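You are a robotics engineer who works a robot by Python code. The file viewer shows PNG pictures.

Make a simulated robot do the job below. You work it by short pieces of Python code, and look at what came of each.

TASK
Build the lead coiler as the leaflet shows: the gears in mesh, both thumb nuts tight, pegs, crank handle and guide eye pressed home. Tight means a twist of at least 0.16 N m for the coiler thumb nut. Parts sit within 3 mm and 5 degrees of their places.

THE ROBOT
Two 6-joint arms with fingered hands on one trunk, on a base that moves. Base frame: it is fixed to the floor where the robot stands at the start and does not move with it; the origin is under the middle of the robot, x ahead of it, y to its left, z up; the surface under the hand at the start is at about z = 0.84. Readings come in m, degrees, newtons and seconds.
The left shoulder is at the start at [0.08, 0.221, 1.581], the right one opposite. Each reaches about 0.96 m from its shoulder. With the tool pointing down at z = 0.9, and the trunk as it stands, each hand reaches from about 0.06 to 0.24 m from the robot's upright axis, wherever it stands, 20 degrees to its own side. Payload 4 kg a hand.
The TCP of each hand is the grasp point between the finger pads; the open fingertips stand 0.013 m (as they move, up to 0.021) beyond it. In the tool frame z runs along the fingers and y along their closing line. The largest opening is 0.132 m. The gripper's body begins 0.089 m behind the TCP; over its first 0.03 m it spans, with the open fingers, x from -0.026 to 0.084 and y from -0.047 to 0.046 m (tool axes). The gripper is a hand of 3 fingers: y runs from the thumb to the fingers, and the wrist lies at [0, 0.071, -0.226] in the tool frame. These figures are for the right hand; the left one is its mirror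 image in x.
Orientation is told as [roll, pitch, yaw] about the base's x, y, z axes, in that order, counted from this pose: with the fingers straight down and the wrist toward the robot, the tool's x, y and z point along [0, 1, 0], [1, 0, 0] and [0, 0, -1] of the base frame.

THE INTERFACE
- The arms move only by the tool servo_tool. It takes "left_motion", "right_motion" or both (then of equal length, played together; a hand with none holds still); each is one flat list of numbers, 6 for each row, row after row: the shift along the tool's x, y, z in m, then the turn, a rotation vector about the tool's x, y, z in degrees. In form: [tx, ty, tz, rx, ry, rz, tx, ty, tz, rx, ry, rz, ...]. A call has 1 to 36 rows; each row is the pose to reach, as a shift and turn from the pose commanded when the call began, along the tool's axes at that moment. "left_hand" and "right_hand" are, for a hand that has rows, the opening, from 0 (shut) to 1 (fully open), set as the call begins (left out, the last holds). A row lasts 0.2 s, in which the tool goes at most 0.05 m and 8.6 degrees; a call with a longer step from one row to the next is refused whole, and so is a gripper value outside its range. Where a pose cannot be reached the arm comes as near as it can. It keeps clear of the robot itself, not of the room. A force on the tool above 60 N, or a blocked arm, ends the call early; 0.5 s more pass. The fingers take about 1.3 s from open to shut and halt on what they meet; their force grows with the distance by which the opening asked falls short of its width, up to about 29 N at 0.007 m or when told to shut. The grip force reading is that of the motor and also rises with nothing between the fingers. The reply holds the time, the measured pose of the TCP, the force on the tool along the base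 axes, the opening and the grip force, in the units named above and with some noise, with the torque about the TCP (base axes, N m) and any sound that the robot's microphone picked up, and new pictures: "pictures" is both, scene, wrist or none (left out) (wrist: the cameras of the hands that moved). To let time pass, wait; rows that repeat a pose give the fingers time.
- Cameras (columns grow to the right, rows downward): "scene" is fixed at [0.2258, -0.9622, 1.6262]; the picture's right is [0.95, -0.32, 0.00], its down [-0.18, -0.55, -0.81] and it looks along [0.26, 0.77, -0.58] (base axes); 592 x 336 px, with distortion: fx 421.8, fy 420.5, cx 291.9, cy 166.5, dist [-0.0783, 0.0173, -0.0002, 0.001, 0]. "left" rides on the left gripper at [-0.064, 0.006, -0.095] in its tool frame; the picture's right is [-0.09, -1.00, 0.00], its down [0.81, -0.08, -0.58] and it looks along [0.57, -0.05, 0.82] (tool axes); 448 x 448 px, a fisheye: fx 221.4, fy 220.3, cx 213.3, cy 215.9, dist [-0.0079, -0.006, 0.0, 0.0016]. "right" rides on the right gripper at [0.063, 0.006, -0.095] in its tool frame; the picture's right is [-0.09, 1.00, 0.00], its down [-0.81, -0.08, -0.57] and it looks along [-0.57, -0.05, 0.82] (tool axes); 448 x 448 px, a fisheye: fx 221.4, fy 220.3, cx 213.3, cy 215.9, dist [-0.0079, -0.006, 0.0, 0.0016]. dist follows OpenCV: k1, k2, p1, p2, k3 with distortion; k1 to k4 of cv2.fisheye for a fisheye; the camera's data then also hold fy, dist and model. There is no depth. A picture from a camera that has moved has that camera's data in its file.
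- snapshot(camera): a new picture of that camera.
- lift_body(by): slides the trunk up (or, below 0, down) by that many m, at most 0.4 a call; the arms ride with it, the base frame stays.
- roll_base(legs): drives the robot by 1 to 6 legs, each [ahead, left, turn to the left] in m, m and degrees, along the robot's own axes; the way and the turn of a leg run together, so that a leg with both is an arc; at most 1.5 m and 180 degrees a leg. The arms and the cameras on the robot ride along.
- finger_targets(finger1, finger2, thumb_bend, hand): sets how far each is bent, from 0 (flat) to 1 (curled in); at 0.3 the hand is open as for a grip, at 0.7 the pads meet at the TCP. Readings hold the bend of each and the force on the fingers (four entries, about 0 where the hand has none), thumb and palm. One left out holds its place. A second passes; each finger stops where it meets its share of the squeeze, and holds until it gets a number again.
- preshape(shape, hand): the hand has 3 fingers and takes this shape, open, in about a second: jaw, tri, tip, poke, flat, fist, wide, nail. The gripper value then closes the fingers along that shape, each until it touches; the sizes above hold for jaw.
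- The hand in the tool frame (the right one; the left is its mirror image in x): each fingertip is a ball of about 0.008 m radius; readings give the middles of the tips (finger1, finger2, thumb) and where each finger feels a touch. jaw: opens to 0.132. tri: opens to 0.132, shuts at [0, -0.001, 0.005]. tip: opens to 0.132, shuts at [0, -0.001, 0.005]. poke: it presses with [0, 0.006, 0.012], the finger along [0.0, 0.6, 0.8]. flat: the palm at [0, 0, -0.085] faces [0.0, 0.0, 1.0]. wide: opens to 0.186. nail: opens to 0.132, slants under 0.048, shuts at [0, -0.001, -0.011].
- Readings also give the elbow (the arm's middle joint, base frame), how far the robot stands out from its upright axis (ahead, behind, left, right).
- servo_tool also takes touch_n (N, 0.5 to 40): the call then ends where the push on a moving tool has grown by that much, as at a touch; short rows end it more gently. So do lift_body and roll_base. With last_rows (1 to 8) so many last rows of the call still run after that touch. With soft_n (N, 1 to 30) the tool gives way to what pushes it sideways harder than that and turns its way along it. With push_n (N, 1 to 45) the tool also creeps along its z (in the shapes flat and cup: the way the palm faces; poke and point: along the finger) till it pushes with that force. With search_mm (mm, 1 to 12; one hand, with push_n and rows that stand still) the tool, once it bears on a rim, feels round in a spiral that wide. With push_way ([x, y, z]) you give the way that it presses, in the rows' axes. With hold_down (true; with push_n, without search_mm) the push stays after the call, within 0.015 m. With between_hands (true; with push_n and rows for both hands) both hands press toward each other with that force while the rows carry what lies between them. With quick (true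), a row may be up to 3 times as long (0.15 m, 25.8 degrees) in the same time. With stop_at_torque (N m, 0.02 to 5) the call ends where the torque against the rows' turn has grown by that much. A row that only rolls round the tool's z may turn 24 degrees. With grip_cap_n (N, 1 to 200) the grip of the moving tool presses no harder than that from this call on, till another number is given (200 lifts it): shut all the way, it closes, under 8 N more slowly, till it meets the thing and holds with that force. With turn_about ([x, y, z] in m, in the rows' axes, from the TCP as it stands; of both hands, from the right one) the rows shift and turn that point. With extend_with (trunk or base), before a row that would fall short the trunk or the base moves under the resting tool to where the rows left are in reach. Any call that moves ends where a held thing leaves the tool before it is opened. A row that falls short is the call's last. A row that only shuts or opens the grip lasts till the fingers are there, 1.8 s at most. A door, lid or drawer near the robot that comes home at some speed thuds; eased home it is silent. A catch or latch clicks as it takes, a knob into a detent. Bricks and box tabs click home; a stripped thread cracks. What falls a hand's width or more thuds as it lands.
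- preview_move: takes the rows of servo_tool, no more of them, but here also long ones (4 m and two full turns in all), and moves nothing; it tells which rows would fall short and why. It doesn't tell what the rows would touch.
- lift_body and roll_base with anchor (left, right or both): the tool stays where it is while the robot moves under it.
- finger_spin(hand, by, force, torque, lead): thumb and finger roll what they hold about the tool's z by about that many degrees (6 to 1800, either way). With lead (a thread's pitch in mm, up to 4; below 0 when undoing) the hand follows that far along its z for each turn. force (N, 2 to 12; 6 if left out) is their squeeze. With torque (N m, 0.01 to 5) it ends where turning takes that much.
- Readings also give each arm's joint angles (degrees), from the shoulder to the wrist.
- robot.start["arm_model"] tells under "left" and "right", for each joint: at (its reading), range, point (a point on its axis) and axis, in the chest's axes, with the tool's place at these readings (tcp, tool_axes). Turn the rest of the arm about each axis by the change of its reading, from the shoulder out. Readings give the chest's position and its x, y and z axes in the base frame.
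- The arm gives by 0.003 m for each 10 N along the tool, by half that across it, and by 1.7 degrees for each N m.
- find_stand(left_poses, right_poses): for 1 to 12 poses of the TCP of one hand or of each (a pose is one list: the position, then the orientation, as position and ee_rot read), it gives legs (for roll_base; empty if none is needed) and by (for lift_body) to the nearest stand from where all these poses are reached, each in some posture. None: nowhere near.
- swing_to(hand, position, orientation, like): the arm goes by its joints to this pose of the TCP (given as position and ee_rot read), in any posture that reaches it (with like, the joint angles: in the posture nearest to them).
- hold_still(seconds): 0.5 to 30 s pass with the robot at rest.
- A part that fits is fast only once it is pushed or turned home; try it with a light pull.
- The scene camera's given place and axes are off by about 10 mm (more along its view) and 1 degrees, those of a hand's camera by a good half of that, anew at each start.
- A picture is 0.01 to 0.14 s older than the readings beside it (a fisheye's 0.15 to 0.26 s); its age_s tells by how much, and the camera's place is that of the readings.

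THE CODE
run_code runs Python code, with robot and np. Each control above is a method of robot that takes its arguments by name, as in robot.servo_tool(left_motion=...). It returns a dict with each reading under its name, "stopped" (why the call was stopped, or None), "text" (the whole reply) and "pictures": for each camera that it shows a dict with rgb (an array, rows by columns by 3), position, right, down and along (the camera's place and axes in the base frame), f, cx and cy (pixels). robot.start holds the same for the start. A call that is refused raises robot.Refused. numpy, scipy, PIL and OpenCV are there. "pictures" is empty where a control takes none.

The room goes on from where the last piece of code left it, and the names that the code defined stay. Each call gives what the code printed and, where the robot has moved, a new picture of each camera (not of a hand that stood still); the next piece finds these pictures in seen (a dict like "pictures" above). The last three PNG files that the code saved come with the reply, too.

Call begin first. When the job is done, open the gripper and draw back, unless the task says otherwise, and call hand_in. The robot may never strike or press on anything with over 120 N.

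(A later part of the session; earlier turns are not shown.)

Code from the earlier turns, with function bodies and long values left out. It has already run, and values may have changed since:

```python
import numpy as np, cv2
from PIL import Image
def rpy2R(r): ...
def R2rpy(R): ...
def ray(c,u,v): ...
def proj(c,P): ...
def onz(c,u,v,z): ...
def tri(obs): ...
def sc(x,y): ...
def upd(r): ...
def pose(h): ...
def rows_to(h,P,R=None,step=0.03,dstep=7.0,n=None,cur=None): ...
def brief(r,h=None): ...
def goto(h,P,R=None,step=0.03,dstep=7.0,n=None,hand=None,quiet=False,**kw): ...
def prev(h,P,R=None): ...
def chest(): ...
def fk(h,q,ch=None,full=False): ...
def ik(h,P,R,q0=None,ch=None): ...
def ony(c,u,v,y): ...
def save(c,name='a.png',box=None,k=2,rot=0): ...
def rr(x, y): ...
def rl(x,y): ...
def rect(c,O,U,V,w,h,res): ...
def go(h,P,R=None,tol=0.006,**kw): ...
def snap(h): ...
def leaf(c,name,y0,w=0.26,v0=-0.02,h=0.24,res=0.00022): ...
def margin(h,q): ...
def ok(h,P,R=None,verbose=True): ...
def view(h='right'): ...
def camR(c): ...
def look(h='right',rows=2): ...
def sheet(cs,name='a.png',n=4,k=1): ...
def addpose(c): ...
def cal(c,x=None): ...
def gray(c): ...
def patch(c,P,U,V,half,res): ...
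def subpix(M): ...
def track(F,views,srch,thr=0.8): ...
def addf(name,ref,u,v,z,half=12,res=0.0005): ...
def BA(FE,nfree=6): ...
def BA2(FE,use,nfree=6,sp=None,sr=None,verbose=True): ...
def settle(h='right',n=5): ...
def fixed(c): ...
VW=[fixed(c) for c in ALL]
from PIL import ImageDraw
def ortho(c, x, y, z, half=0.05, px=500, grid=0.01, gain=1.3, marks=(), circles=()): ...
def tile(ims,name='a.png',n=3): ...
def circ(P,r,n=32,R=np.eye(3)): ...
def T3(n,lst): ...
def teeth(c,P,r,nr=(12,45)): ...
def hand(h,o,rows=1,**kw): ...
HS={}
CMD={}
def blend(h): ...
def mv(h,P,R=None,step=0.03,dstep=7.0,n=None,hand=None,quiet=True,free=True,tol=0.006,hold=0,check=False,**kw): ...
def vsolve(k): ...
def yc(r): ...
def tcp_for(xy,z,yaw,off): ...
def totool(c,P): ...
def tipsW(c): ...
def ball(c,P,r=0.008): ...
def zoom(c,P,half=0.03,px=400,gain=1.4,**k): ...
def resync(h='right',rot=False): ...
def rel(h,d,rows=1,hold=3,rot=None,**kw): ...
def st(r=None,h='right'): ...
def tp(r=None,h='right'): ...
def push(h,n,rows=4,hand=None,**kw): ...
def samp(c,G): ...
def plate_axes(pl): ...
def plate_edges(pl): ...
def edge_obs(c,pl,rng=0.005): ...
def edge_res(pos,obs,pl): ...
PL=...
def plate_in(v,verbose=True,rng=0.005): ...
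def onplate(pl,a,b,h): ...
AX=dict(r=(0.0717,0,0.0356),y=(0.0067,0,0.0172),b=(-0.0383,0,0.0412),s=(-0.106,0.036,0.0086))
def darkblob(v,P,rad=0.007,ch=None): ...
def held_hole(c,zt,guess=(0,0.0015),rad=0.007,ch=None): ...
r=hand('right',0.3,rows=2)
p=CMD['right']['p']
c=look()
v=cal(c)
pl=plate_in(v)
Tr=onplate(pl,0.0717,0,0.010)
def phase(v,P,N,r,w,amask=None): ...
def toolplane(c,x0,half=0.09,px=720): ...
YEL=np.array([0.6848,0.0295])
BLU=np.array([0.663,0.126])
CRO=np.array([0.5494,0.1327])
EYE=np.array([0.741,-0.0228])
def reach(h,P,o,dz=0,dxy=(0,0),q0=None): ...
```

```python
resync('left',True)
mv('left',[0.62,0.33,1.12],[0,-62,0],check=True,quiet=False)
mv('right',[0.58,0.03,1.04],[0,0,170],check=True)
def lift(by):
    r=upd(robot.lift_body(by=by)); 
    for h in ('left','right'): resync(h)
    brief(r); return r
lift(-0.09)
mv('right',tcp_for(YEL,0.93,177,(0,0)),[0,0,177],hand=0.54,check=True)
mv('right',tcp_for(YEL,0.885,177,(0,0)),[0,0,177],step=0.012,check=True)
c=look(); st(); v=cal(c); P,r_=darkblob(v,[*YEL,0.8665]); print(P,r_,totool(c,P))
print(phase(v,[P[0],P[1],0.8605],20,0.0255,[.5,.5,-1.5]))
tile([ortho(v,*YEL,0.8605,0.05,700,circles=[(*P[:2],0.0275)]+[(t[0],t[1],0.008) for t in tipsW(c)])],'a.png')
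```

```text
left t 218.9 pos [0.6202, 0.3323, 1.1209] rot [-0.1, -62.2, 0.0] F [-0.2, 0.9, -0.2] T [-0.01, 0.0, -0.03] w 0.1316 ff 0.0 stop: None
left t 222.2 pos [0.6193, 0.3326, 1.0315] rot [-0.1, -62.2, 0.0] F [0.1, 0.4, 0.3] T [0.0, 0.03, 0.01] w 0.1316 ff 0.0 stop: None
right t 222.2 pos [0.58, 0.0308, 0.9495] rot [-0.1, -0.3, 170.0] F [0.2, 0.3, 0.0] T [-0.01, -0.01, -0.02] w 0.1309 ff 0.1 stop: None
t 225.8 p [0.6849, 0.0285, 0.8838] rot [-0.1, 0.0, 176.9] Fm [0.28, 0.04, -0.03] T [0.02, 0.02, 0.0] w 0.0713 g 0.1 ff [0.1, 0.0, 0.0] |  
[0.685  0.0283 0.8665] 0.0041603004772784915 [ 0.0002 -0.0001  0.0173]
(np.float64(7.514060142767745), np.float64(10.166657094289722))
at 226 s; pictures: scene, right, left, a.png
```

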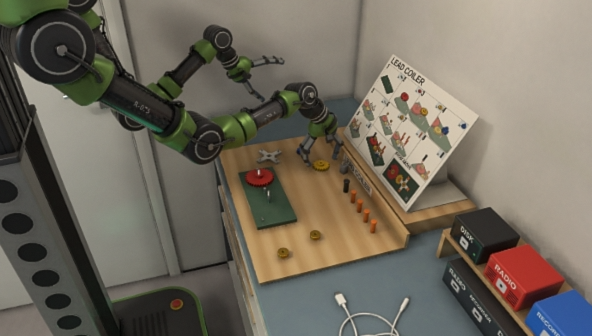

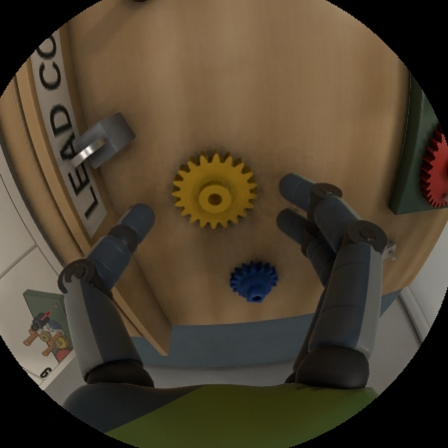

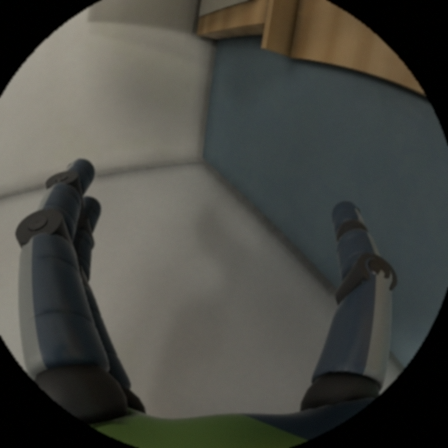

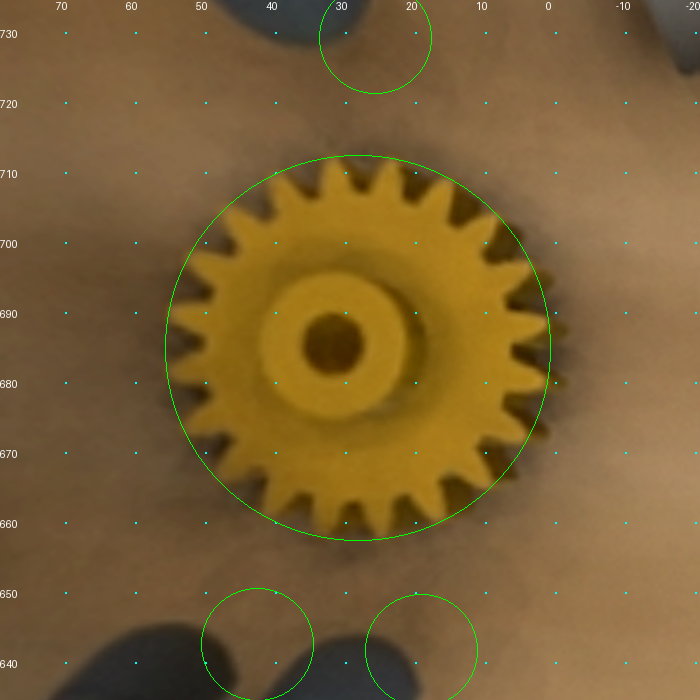

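```python
p=CMD['right']['p']
mv('right',[p[0],p[1],0.872],[0,0,178.5],step=0.006,free=False)
r=mv('right',[p[0],p[1],0.860],step=0.002,touch_n=2.5); st(r); tp(r)
r=push('right',3,rows=4); st(r); tp(r)
r=push('right',3,rows=8,hand=0.0,grip_cap_n=6); st(r); tp(r)
r=push('right',5,rows=6); st(r); tp(r)
cA=look(); 
r=rel('right',[0,0,0.010],rows=3); st(r); tp(r)
cB=look(rows=6); st(); tp()
tile([zoom(cal(cA),cA['tp']+[0,0,-0.005],0.05,700,gain=2),zoom(cal(cB),cB['tp']+[0,0,-0.005],0.05,700,gain=2)],'a.png')
zt=cA['tp'][2]-0.8665; print(zt,held_hole(cA,zt,(0,0)),held_hole(cB,zt,(0,0)))
```

```text
t 228.8 p [0.6846, 0.0303, 0.8661] rot [0.1, -0.3, 178.5] Fm [0.3, -1.6, 0.5] T [-0.01, 0.04, 0.01] w 0.0715 g 0.0 ff [0.6, 0.0, 0.1] | stopped in row 7 (right hand): the force on the tool changed by as much as was asked; the commanded pose now l 
   tips [[12.3, 43.6, 4.7], [-11.9, 42.9, 5.2], [0.4, -44.5, 3.4]] touch [[10.7, 45.4, 15.7], None, None]
t 229.7 p [0.6844, 0.0305, 0.8661] rot [0.1, -0.3, 178.5] Fm [-0.13, -0.45, 2.41] T [0.0, 0.08, 0.01] w 0.0715 g 0.0 ff [2.1, 0.7, 0.9] |  
   tips [[12.3, 43.6, 4.7], [-11.9, 42.9, 5.2], [0.4, -44.5, 3.4]] touch [[11.3, 45.4, 13.6], [-13.1, 44.7, 14.4], [-0.7, -48.5, 14.0]]
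t 231.6 p [0.6851, 0.0305, 0.8663] rot [0.0, -0.1, 178.5] Fm [0.01, -0.02, 3.55] T [0.06, -0.05, 0.02] w 0.047 g 6.0 ff [2.6, 3.9, 6.7] |  
   tips [[12.1, 32.8, 5.1], [-11.8, 31.9, 5.6], [0.5, -33.2, 4.2]] touch [[9.7, 25.9, 7.4], [-11.0, 26.9, 8.3], [-1.1, -29.4, 8.1]]
t 233.1 p [0.685, 0.0305, 0.8662] rot [-0.1, 0.1, 178.4] Fm [-0.17, 0.07, 4.55] T [0.0, 0.05, -0.01] w 0.0469 g 6.1 ff [3.6, 5.4, 7.6] |  
   tips [[12.2, 30.9, 5.2], [-12.4, 31.6, 5.0], [0.5, -33.2, 4.2]] touch [[9.8, 27.0, 7.9], [-11.1, 28.0, 9.7], [-0.2, -28.7, 7.3]]
t 234.9 p [0.6855, 0.0315, 0.873] rot [0.0, -0.2, 178.5] Fm [0.0, 0.21, -0.34] T [0.0, 0.01, -0.03] w 0.0469 g 5.9 ff [2.6, 3.2, 5.9] |  
   tips [[12.2, 30.9, 5.2], [-12.4, 31.6, 5.0], [0.5, -33.2, 4.2]] touch [[10.4, 25.6, 5.5], [-10.4, 25.3, 6.3], [-1.3, -27.2, 6.0]]
t 236.2 p [0.6855, 0.0315, 0.8731] rot [0.0, -0.2, 178.5] Fm [0.06, -0.21, -0.26] T [0.03, -0.01, 0.01] w 0.0469 g 6.0 ff [2.7, 3.3, 5.9] |  
   tips [[12.2, 30.9, 5.2], [-12.4, 31.6, 5.0], [0.5, -33.2, 4.2]] touch [[9.7, 26.2, 5.9], [-10.9, 24.7, 6.0], [-0.6, -26.6, 5.8]]
-0.000300000000000078 (array([0.6841, 0.0307, 0.8665]), array([-0.0002,  0.0009, -0.0003]), np.float64(0.004148328364752629)) (array([0.6846, 0.0315, 0.8734]), array([ 0.    ,  0.0009, -0.0003]), np.float64(0.004133916062826178))
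at 236 s; pictures: scene, right, a.png
```

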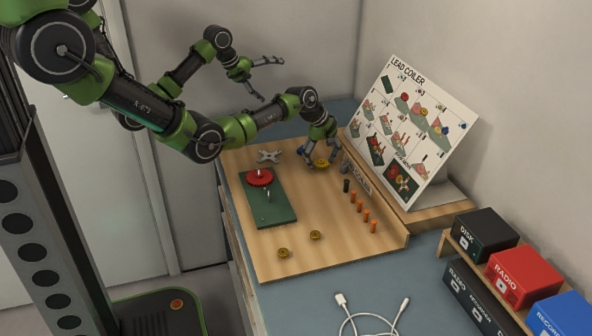

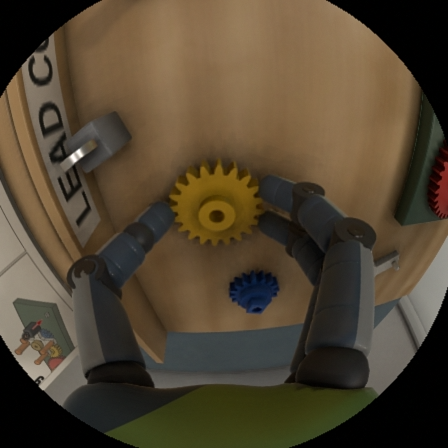

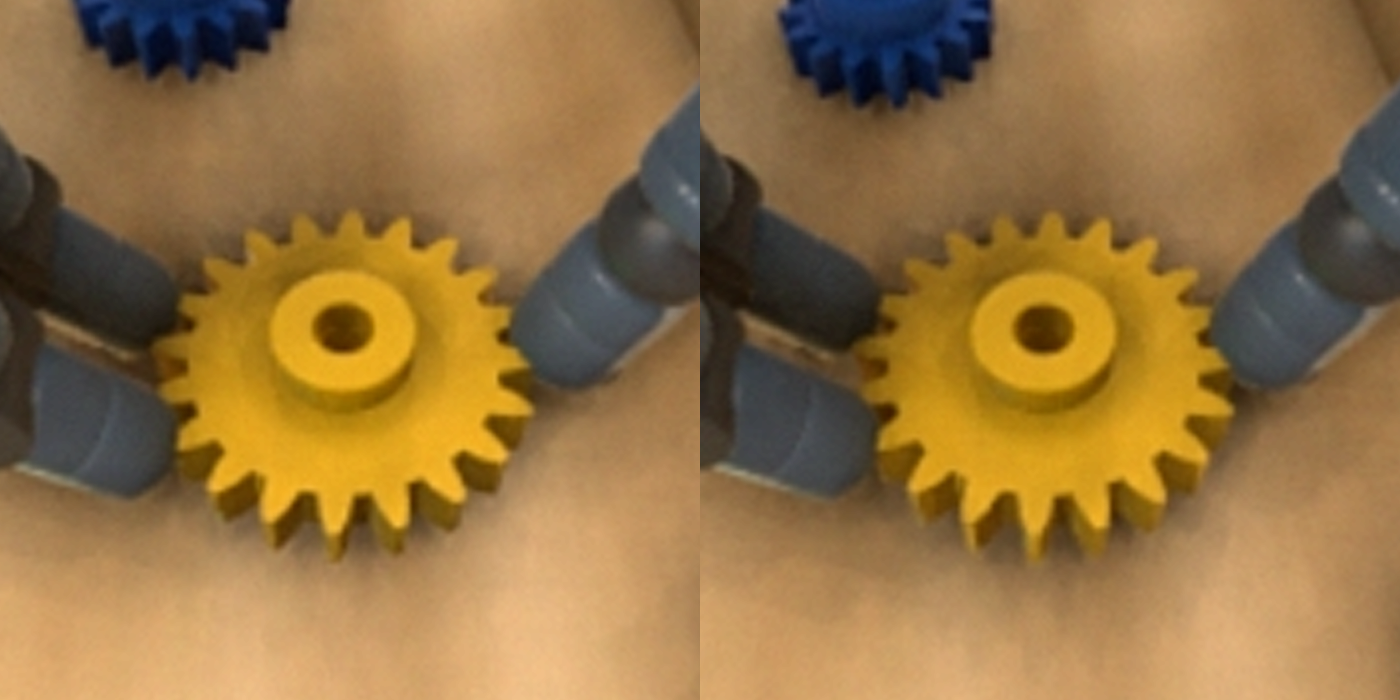

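```python
off=held_hole(cB,zt,(0,0))[1]
p=CMD['right']['p']; mv('right',[p[0],p[1],0.94],step=0.012)
T=onplate(PL,*AX['y'])
mv('right',tcp_for(T,0.94,181,off),[0,0,181],step=0.015,check=True)
mv('right',tcp_for(T,0.903,181,off),[0,0,181],step=0.008,check=True)
def yaw_of(R): return R2rpy(R)[2]%360
c=look(); st(); v=cal(c); pl=plate_in(v); P,o,r_=held_hole(c,zt,(0,0)); print(o,r_,'err mm',(onplate(pl,*AX['y'])-P)*1000)
Tr=onplate(pl,0.0722,0,0.010); Tb=onplate(pl,*AX['b'])
print('yel',phase(v,P-[0,0,0.006],20,0.0255,[.5,.5,-1.5],lambda a:(np.abs(a-270)<45)), 'red',phase(v,Tr,32,0.040,[1,-1.5,0],lambda a:(np.abs(a-90)<70)))
tile([ortho(v,P[0],P[1]+0.02,P[2]-0.006,0.07,700,circles=[(*P[:2],0.0275)]),ortho(v,P[0],P[1]+0.04,Tr[2],0.07,700,circles=[(*Tr[:2],0.0425)]),ortho(v,*Tb,0.012,700,grid=0.002,circles=[(*Tb[:2],0.003)])],'a.png')
```

```text
t 243.5 p [0.4759, -0.0509, 0.9015] rot [0.0, 0.3, -179.1] Fm [-0.18, -0.03, -0.47] T [0.02, 0.02, -0.02] w 0.0468 g 5.6 ff [2.6, 3.2, 5.7] |  
  plate d [-0.44  0.29 -0.02  0.51] n [9, 0, 44, 46] med 0.09
[ 0.0001  0.0009 -0.0003] 0.004117037944844191 err mm [  1.438    0.2877 -18.823 ]
yel (np.float64(10.809707381958253), np.float64(11.877588090828226)) red (np.float64(6.0183146572378), np.float64(9.105730497463375))
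at 244 s; pictures: scene, right
```

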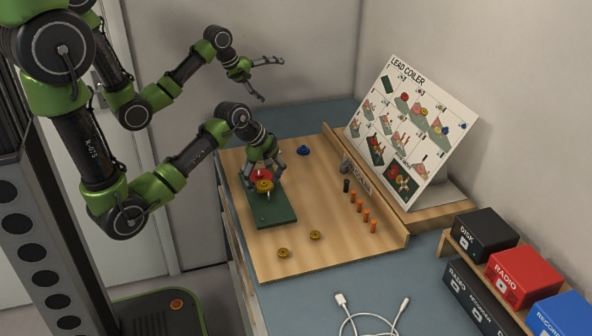

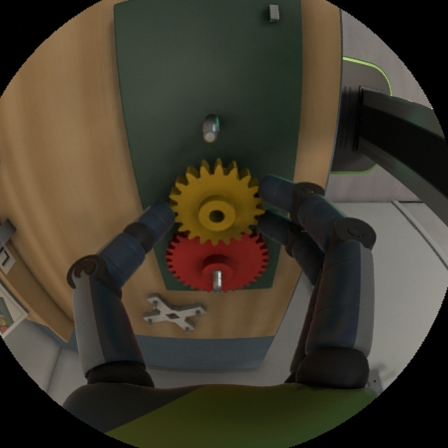

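View /workdir/runs/start0/a.png

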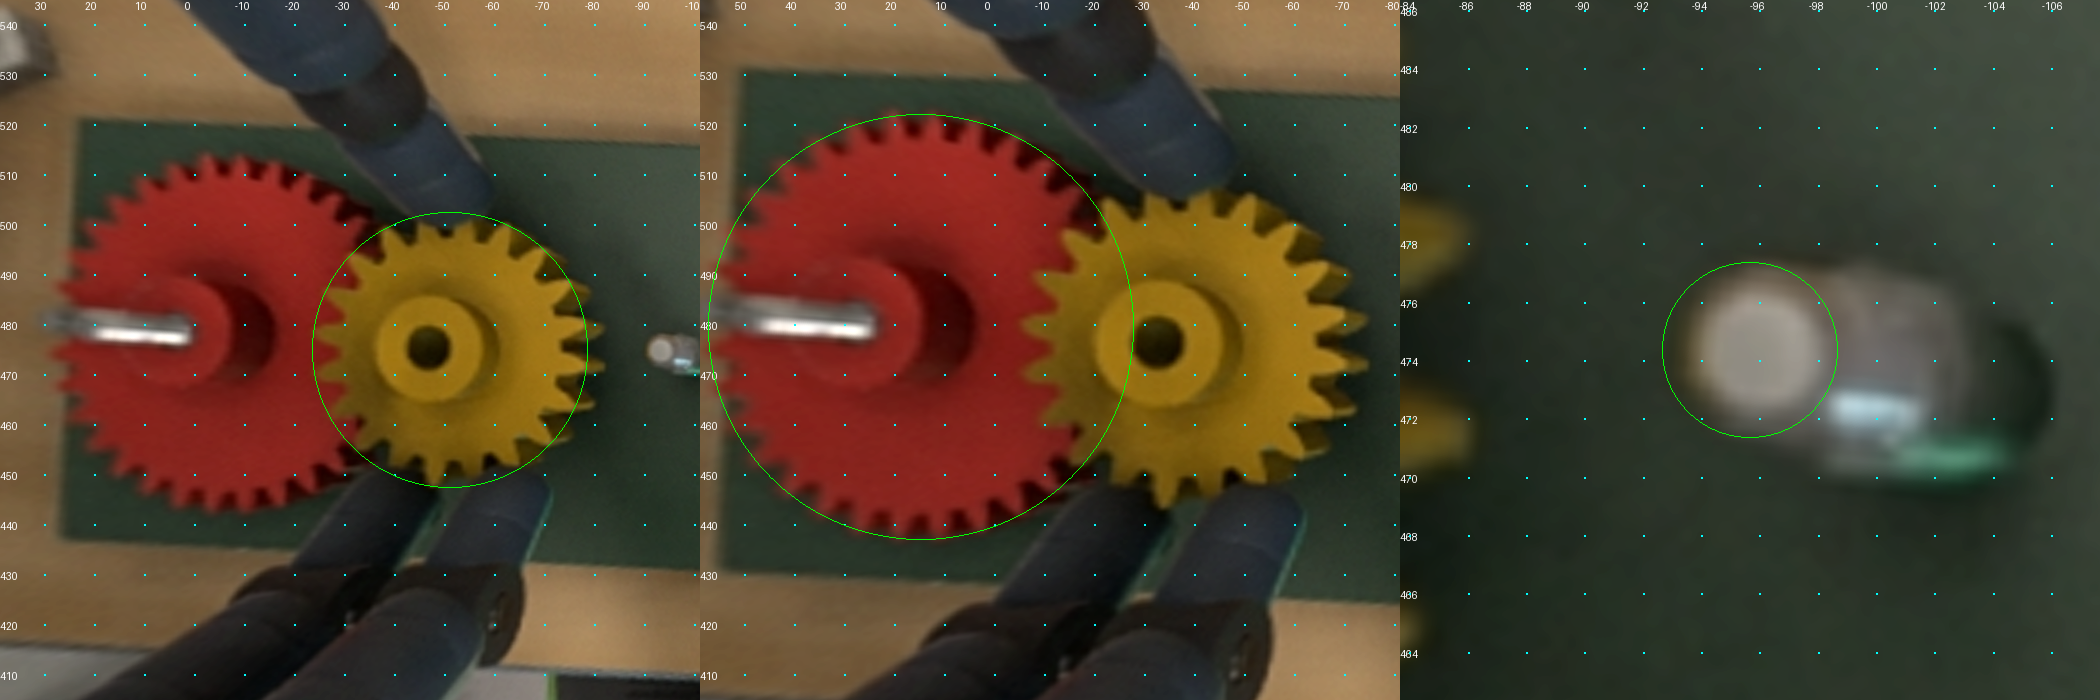

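```python
rel('right',[0.0014,0.0,0],hold=1)
c=look(); v=cal(c); pl=plate_in(v); P,o,r_=held_hole(c,zt,(0,0)); e=onplate(pl,*AX['y'])-P; print('err mm',e*1000)
p=CMD['right']['p']+[e[0]*0.7,(e[1]-0.0003)*0.7,0]
r=mv('right',[p[0],p[1],0.878],step=0.002,touch_n=3); st(r); tp(r)
```

```text
plate d [-0.8   1.1  -0.11  1.24] n [9, 0, 41, 48] med 0.08
err mm [ -0.2301  -0.4241 -18.5961]
t 247.7 p [0.4777, -0.051, 0.8819] rot [0.0, 0.3, -179.1] Fm [-0.7, 1.0, 1.0] T [-0.01, 0.01, 0.0] w 0.0463 g 5.6 ff [2.9, 3.4, 5.8] | stopped in row 13 (right hand): the force on the tool changed by as much as was asked; the commanded pose now  
   tips [[12.2, 30.9, 5.2], [-12.2, 32.2, 4.8], [0.5, -32.3, 3.7]] touch [[11.4, 25.4, 6.8], [-10.9, 26.2, 5.8], [-1.1, -26.3, 6.4]]
at 248 s; pictures: scene, right
```

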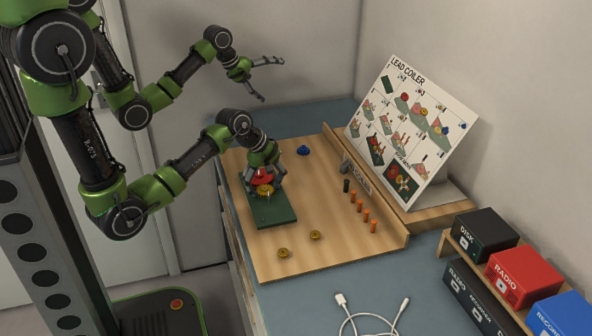

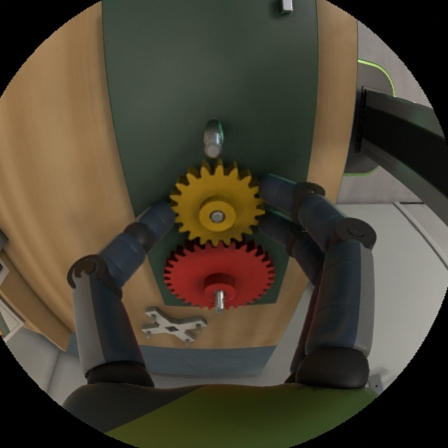

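```python
r=push('right',3,rows=3); st(r)
r=hand('right',0.52,rows=2); st(r)
p=CMD['right']['p']; mv('right',[p[0],p[1],0.935],step=0.01)
mv('right',[0.478,0.02,0.95],[0,0,178],hand=0.8)
c=look(); v=cal(c); pl=plate_in(v); Tr=onplate(pl,0.0722,0,0.010);Ty=onplate(pl,0.0067,0,0.010)
print('yel',phase(v,Ty,20,0.0255,[.5,.5,-1.5]), 'red',phase(v,Tr,32,0.040,[1,-1.5,0]))
tile([ortho(v,Ty[0],Ty[1]+0.04,Ty[2],0.08,900,circles=[(*Tr[:2],0.0425),(*Ty[:2],0.0275)])],'a.png')
mv('right',tcp_for(BLU,0.95,177,(0.04,0)),[0,0,177],hand=0.6,check=True)
mv('right',tcp_for(BLU,0.91,177,(0.04,0)),[0,0,177],check=True)
cb1=look()
mv('right',tcp_for(BLU,0.90,177,(0.0,0)),[0,0,177],hand=0.47,check=True)
cb2=look()
o1=darkblob(cal(cb1),[*BLU,0.8775],ch=2);o2=darkblob(cal(cb2),[*BLU,0.8775],ch=2);print(o1,o2)
tile([ortho(cal(cb1),*BLU,0.8775,0.03,700,gain=2.5),ortho(cal(cb1),*BLU,0.8605,0.03,700,gain=2.5),zoom(cal(cb2),[*BLU,0.865],0.03,700,gain=2.5,marks=[circ([*o1[0][:2],0.8605],0.0225),circ([*o1[0][:2],0.8695],0.015)]),ortho(cal(cb2),*BLU,0.8775,0.03,700,gain=2.5)],'b.png',2)
```

```text
t 248.5 p [0.4775, -0.051, 0.8817] rot [0.0, 0.4, -179.1] Fm [0.07, 0.79, 2.09] T [-0.02, 0.06, 0.02] w 0.0463 g 6.0 ff [2.8, 5.0, 6.6] |  
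t 250.4 p [0.4772, -0.0518, 0.8825] rot [0.1, -0.1, -179.2] Fm [0.59, 0.17, 3.08] T [-0.02, 0.2, -0.01] w 0.0656 g 0.0 ff [2.0, 2.1, 0.1] |  
  plate d [ 0.15 -0.02 -0.12  1.53] n [21, 0, 42, 46] med 0.08
yel (np.float64(10.810043096848963), np.float64(14.795860213560015)) red (np.float64(6.209877622953619), np.float64(12.65588582129835))
(array([0.6617, 0.1266, 0.8775]), np.float64(0.0041912679279387495)) (array([0.6624, 0.1257, 0.8775]), np.float64(0.004075757252979697))
at 259 s; pictures: scene, right, a.png, b.png
```

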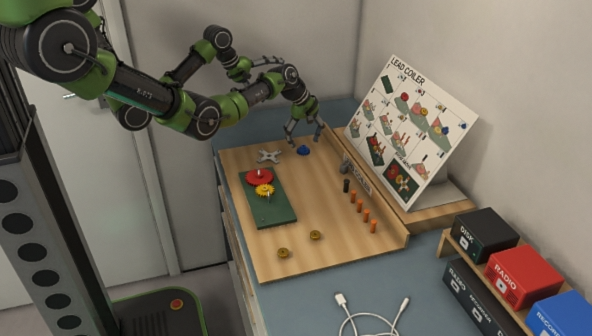

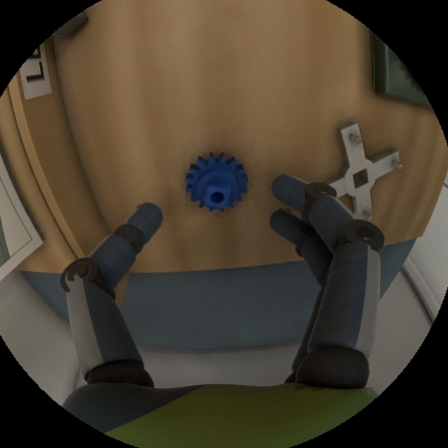

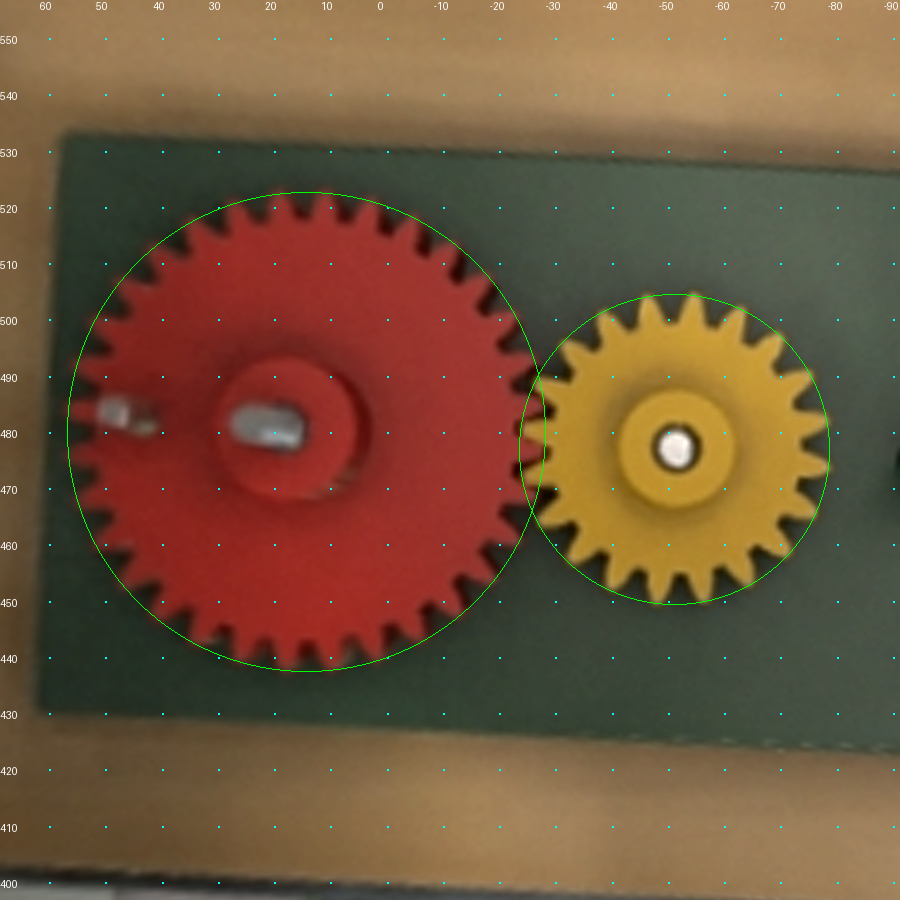

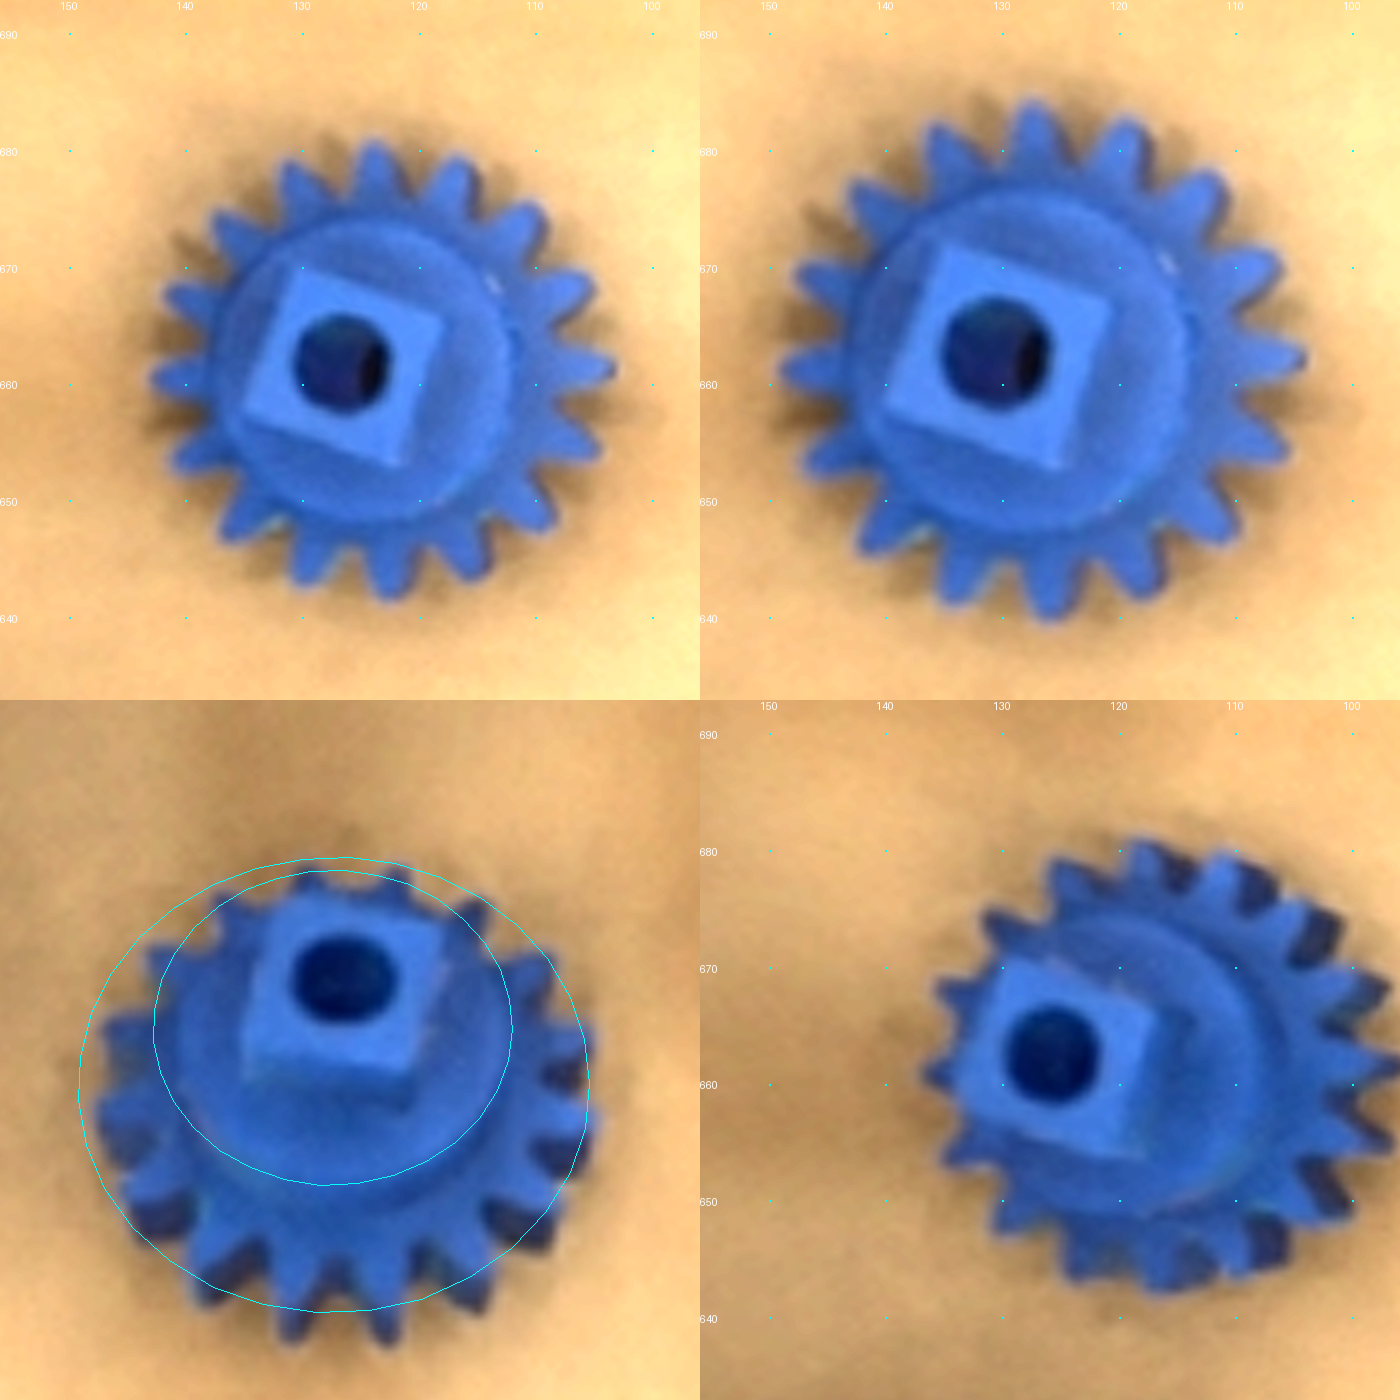

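```python
print(phase(cal(cb1),[0.6617,0.1264,0.8605],16,0.0205,[-1,0,1]))
BLU=np.array([0.662,0.1262])
mv('right',tcp_for(BLU,0.885,170.5,(0,0.0008)),[0,0,170.5],hand=0.44,step=0.008,check=True)
c=look(); P,r_=darkblob(cal(c),[*BLU,0.8775],ch=2); o=totool(c,P); print(P,o)
d=c['tR']@np.array([o[0],o[1]-0.0008,0]); p=CMD['right']['p']+d
mv('right',[p[0],p[1],0.872],step=0.006,free=False)
def rimgrab(z0,cap=6):
    p=CMD['right']['p']
    r=mv('right',[p[0],p[1],z0],step=0.002,touch_n=2.5); st(r); tp(r)
    r=push('right',3,rows=4); st(r); tp(r)
    r=push('right',3,rows=8,hand=0.0,grip_cap_n=cap); st(r); tp(r)
    r=push('right',5,rows=6); st(r); tp(r)
    cA=look()
    r=rel('right',[0,0,0.010],rows=3); st(r); tp(r)
    cB=look(rows=6); st(); tp()
    tile([zoom(cal(cA),cA['tp']+[0,0,-0.005],0.05,700,gain=2),zoom(cal(cB),cB['tp']+[0,0,-0.005],0.05,700,gain=2)],'a.png')
    return cA,cB
cA,cB=rimgrab(0.860)
zt=cA['tp'][2]-0.8775; print(zt,held_hole(cA,zt,(0,0),ch=2),held_hole(cB,zt,(0,0),ch=2))
```

```text
(np.float64(1.7661181079004726), np.float64(19.375078361609027))
[0.6625 0.1271 0.8775] [-0.      0.001   0.0068]
t 263.0 p [0.6635, 0.1254, 0.8671] rot [0.3, 0.0, 170.5] Fm [0.0, -0.2, 2.5] T [0.03, 0.03, 0.0] w 0.0586 g 0.0 ff [0.0, 2.0, 0.0] | stopped in row 5 (right hand): the force on the tool changed by as much as was asked; the commanded pose now l 
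   tips [[13.2, 37.4, 4.4], [-11.6, 36.7, 5.4], [0.6, -38.9, 3.7]] touch [None, [-13.5, 37.6, 15.3], None]
t 264.0 p [0.6631, 0.1254, 0.8668] rot [0.2, 0.0, 170.3] Fm [0.29, 0.51, 2.01] T [0.0, 0.02, -0.01] w 0.0581 g 0.0 ff [1.0, 0.0, 1.0] |  
   tips [[13.2, 37.4, 4.4], [-11.6, 36.7, 5.4], [0.6, -38.9, 3.7]] touch [[10.6, 37.7, 14.5], None, [-2.2, -42.3, 14.0]]
t 265.8 p [0.6635, 0.1255, 0.867] rot [0.2, 0.1, 170.4] Fm [0.13, -0.4, 3.09] T [0.02, 0.1, 0.02] w 0.0367 g 6.0 ff [3.9, 4.1, 6.0] |  
   tips [[12.0, 25.9, 4.6], [-11.4, 26.3, 4.9], [-0.1, -27.0, 4.0]] touch [[10.8, 22.3, 9.5], [-11.9, 21.9, 8.8], [-0.9, -21.1, 6.4]]
t 267.3 p [0.6636, 0.1255, 0.867] rot [0.1, 0.1, 170.4] Fm [-0.06, -0.06, 4.17] T [0.03, 0.11, 0.01] w 0.0367 g 5.6 ff [4.7, 4.6, 6.3] |  
   tips [[12.0, 25.9, 4.6], [-11.4, 26.3, 4.9], [-0.1, -27.0, 4.0]] touch [[10.3, 21.8, 9.1], [-11.9, 22.6, 8.8], [0.0, -22.6, 6.0]]
t 269.0 p [0.6637, 0.1258, 0.8736] rot [0.2, 0.1, 170.4] Fm [0.29, 0.02, -0.35] T [-0.01, 0.01, -0.02] w 0.0359 g 6.0 ff [2.7, 2.8, 5.6] |  
   tips [[12.0, 25.9, 4.6], [-11.4, 26.3, 4.9], [-0.1, -27.0, 4.0]] touch [[11.9, 20.1, 5.8], [-12.1, 19.2, 6.0], [0.2, -21.6, 4.6]]
t 270.3 p [0.6637, 0.1257, 0.8737] rot [0.2, 0.1, 170.4] Fm [0.04, 0.11, -0.34] T [-0.01, 0.02, 0.0] w 0.0356 g 6.1 ff [2.7, 2.8, 5.6] |  
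   tips [[12.0, 25.9, 4.6], [-11.4, 26.3, 4.9], [-0.1, -27.0, 4.0]] touch [[11.4, 19.7, 6.0], [-12.8, 20.3, 5.8], [-0.4, -20.9, 5.8]]
-0.010499999999999954 (array([0.6622, 0.1266, 0.8775]), array([-0.0008,  0.0015, -0.0105]), np.float64(0.004104939658491273)) (array([0.6618, 0.1266, 0.8842]), array([-0.0005,  0.002 , -0.0105]), np.float64(0.004124279881742549))
at 270 s; pictures: scene, right, a.png
```

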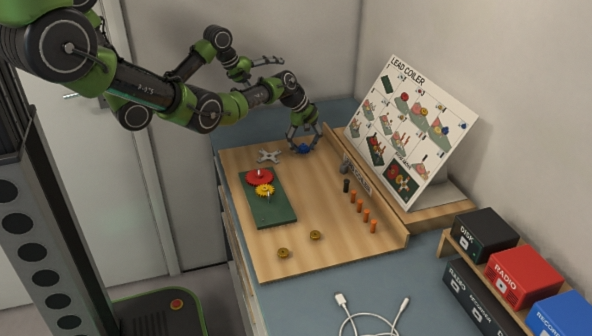

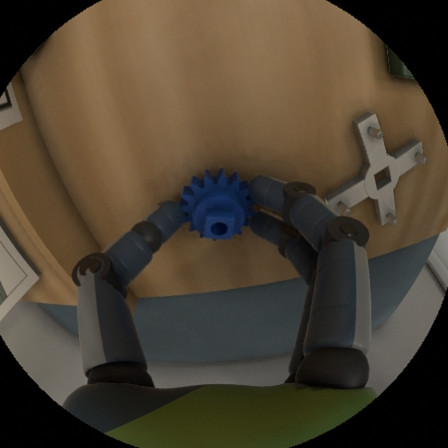

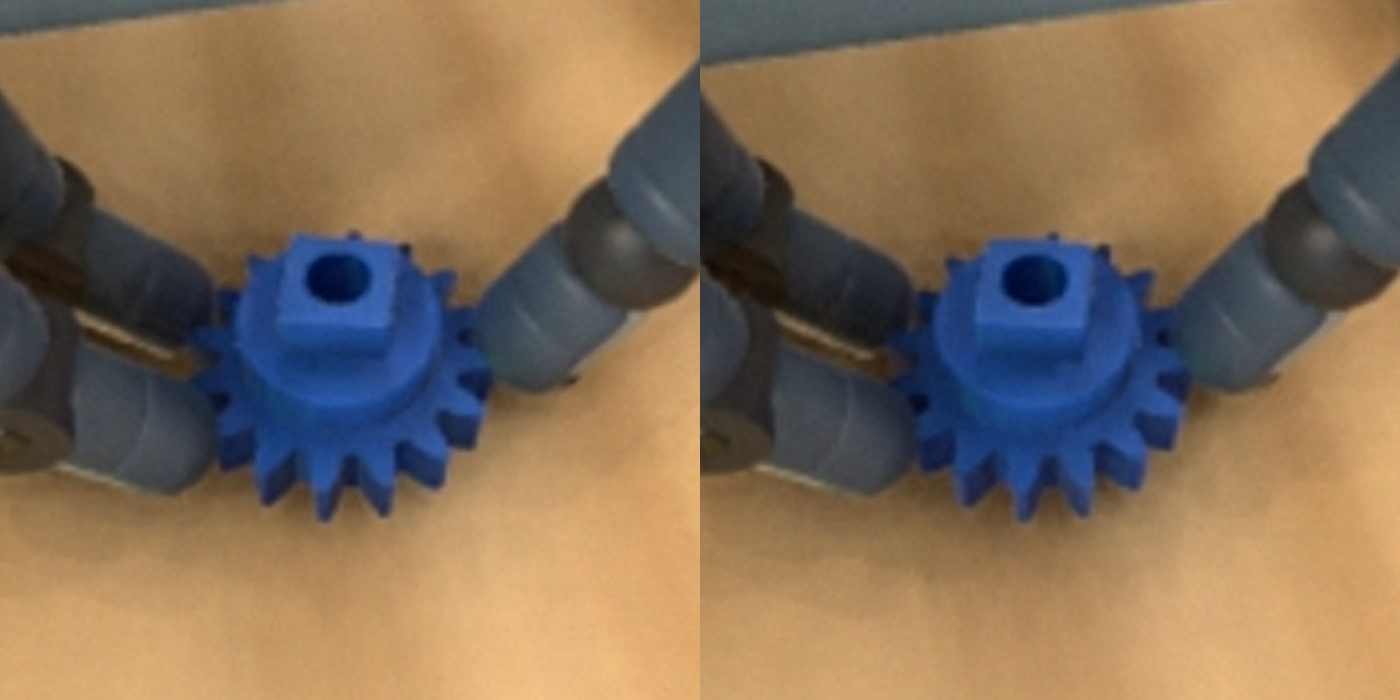

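```python
off=np.array([-0.0006,0.0016])
p=CMD['right']['p']; mv('right',[p[0],p[1],0.945],step=0.012)
T=onplate(PL,*AX['b'])
mv('right',tcp_for(T,0.945,183,off),[0,0,183],step=0.015,check=True)
mv('right',tcp_for(T,0.928,183,off),[0,0,183],step=0.008,check=True)
def chk_blue():
    c=look(); st(); v=cal(c); pl=plate_in(v); P,o,r_=held_hole(c,zt,(0,0),ch=2); 
    Pb=c['tp']+c['tR']@np.array([off[0],off[1],0.016]); e=onplate(pl,*AX['b'])-Pb; print(o,'err mm',e*1000)
    Pd=c['tp']+c['tR']@np.array([off[0],off[1],zt+0.017])
    print('blue',phase(v,Pd,16,0.0205,[-1,0,1],lambda a:(np.abs(a-270)<50)))
    S_=onplate(pl,*AX['s'])
    tile([ortho(v,*Pd,0.04,700,gain=2,circles=[(*Pd[:2],0.0225)]),ortho(v,*S_,0.012,700,grid=0.002,circles=[(*S_[:2],0.003)])],'a.png')
    return c,v,pl,e
c,v,pl,e=chk_blue()
```

```text
t 278.2 p [0.4749, -0.0967, 0.9267] rot [-0.1, 0.0, -176.9] Fm [0.05, -0.48, -0.48] T [0.01, 0.02, -0.01] w 0.0352 g 5.8 ff [2.7, 2.7, 5.8] |  
  plate d [-0.45 -0.61 -0.11  0.57] n [6, 20, 42, 40] med 0.07
[-0.0003  0.0014 -0.0105] err mm [ 1.0447 -0.3635 -3.6693]
blue (np.float64(14.834647444620648), np.float64(5.572313092110461))
at 278 s; pictures: scene, right, a.png
```

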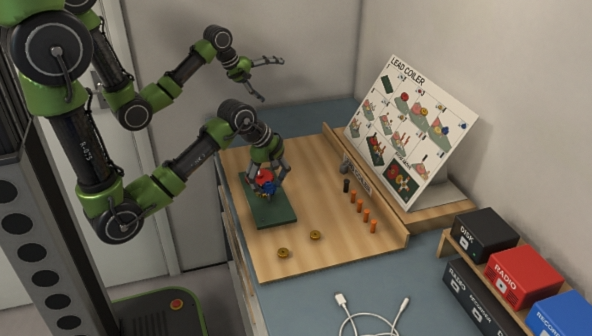

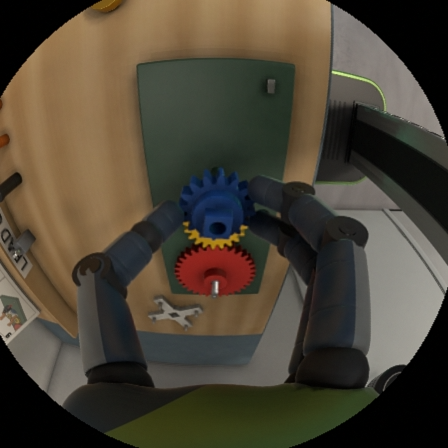

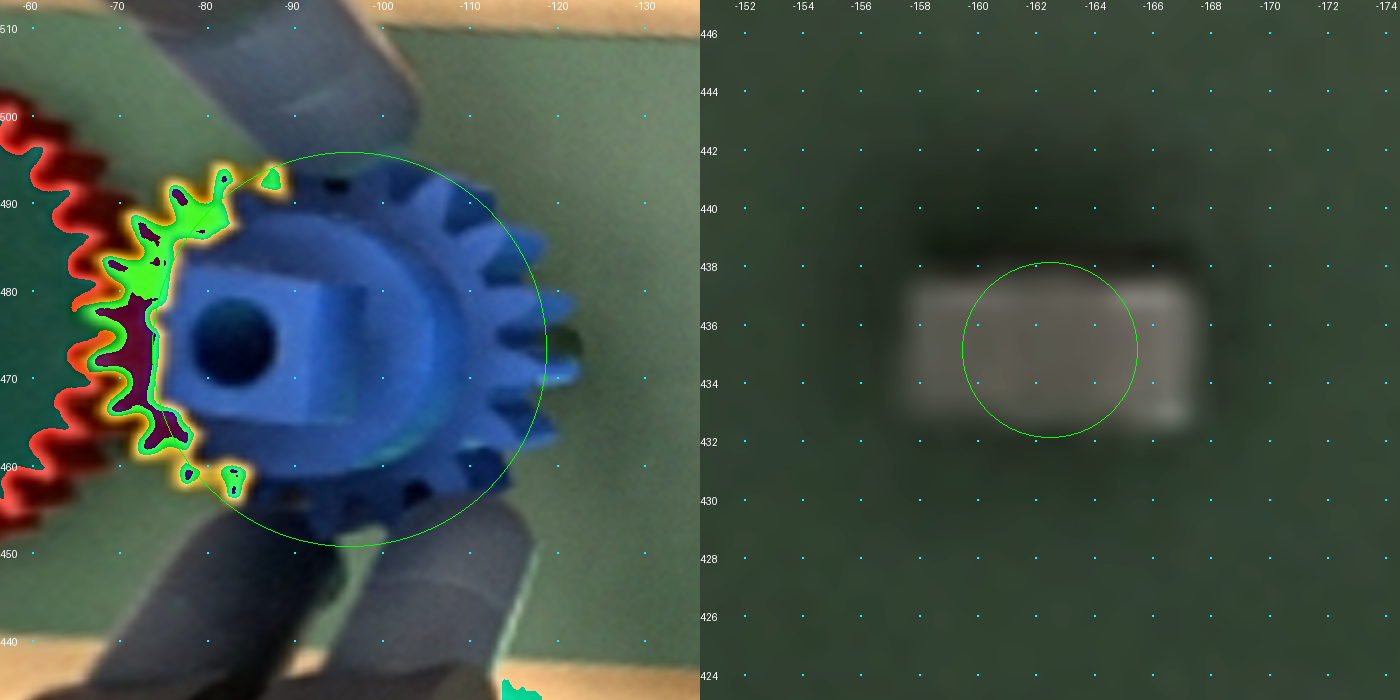

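```python
_ortho=ortho
def ortho(c,x,y,z,half=0.05,px=500,grid=0.01,gain=1.3,**k): return _ortho(c,x,y,z,half,px,grid,float(gain),**k)
rel('right',[0.0009,-0.0001,-0.002],hold=1,rot=[0,0,-0.5])
p=CMD['right']['p']
r=mv('right',[p[0],p[1],0.879],step=0.002,touch_n=3); st(r); tp(r)
```

```text
t 281.6 p [0.4764, -0.0966, 0.9095] rot [-0.3, -0.1, -177.4] Fm [-1.0, 0.0, 0.2] T [0.01, 0.0, 0.0] w 0.0351 g 6.3 ff [3.0, 3.2, 5.7] | stopped in row 11 (right hand): the force on the tool changed by as much as was asked; the commanded pose now  
   tips [[12.0, 25.9, 4.6], [-11.4, 26.3, 4.9], [-0.1, -27.0, 4.0]] touch [[11.4, 20.5, 7.0], [-11.9, 20.2, 6.4], [-0.2, -21.4, 5.5]]
at 282 s; pictures: scene, right
```

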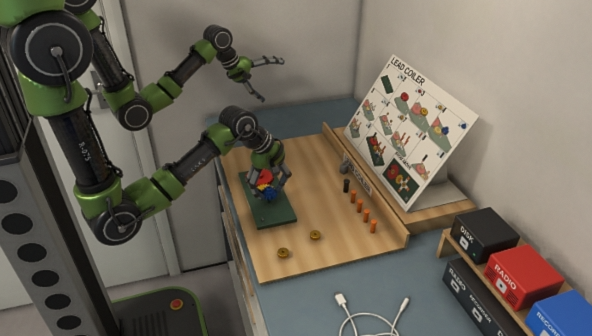

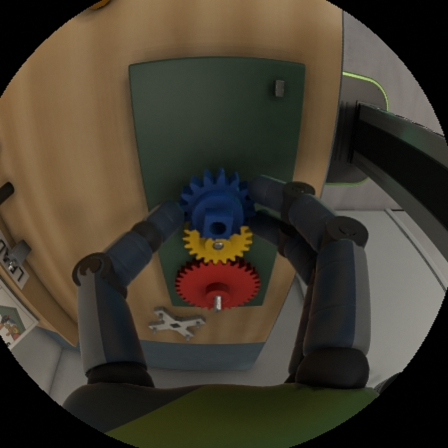

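```python
r=rel('right',[-0.0006,0,0],hold=3); st(r)
p=CMD['right']['p']
r=mv('right',[p[0],p[1],0.879],step=0.0015,touch_n=3.5); st(r); tp(r)
```

```text
t 282.5 p [0.4765, -0.0966, 0.9096] rot [-0.3, -0.1, -177.4] Fm [-0.6, 0.29, -0.05] T [-0.01, 0.03, -0.02] w 0.0351 g 6.1 ff [2.9, 3.2, 5.8] |  
t 287.2 p [0.4765, -0.0972, 0.8825] rot [-0.3, -0.1, -177.4] Fm [-0.6, 0.0, 0.3] T [-0.01, -0.02, -0.04] w 0.036 g 6.3 ff [3.0, 3.0, 7.4] | stopped in row 21 (right hand): the force on the tool changed by as much as was asked; the commanded pose now  
   tips [[12.0, 25.9, 4.6], [-11.4, 26.3, 4.9], [-0.1, -27.0, 4.0]] touch [[11.5, 20.1, 5.4], [-11.5, 19.7, 5.8], [0.3, -20.9, 6.1]]
at 287 s; pictures: scene, right
```

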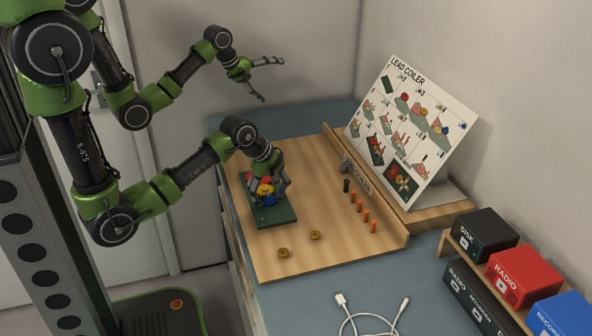

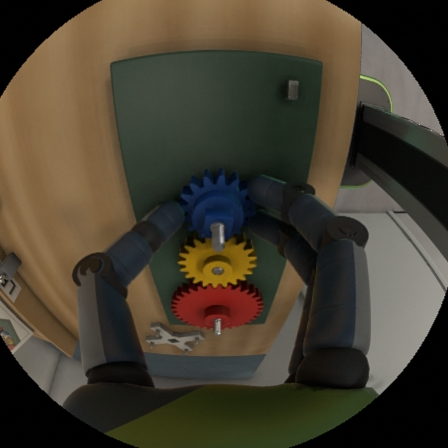

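```python
r=hand('right',0.42,rows=2); st(r)
p=CMD['right']['p']; mv('right',[p[0],p[1],0.935],step=0.01)
mv('right',[0.476,-0.02,0.94],[0,0,178],hand=0.8)
c=look(); v=cal(c); pl=plate_in(v); Tr=onplate(pl,0.0722,0,0.010);Ty=onplate(pl,0.0067,0,0.010);Tb=onplate(pl,-0.0383,0,0.010); cG=c
print('blue',phase(v,Tb,16,0.0205,[-1,0,1]),'yel',phase(v,Ty,20,0.0255,[.5,.5,-1.5]), 'red',phase(v,Tr,32,0.040,[1,-1.5,0]))
tile([ortho(v,Ty[0],Ty[1]-0.005,Ty[2],0.07,800,gain=1.8,circles=[(*Tr[:2],0.0425),(*Ty[:2],0.0275),(*Tb[:2],0.0225)]),ortho(v,Tb[0],Tb[1],Tb[2]+0.017,0.02,800,gain=2.2,grid=0.005)],'a.png')
mv('right',tcp_for(CRO,0.94,160,(0.05,0)),[0,0,160],hand=1.0,check=True)
cc1=look()
mv('right',tcp_for(CRO,0.90,160,(-0.01,0)),[0,0,160],check=True)
cc2=look()
tile([ortho(cal(cc1),*CRO,0.8575,0.055,800,gain=1.5),zoom(cal(cc2),[*CRO,0.856],0.055,800,gain=1.8)],'b.png',2)
```

```text
t 288.6 p [0.4763, -0.0964, 0.8826] rot [-0.3, -0.1, -177.4] Fm [-0.12, 0.05, 0.34] T [0.01, 0.0, 0.01] w 0.0551 g 0.1 ff [0.0, 0.0, 0.1] |  
  plate d [ 0.7  -0.02 -0.1   1.26] n [15, 0, 53, 55] med 0.07
blue (np.float64(13.75941501560047), np.float64(15.542737527204217)) yel (np.float64(10.96468447289458), np.float64(17.62827129291953)) red (np.float64(6.227265433253849), np.float64(9.262899838402388))
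at 296 s; pictures: scene, right, a.png, b.png
```

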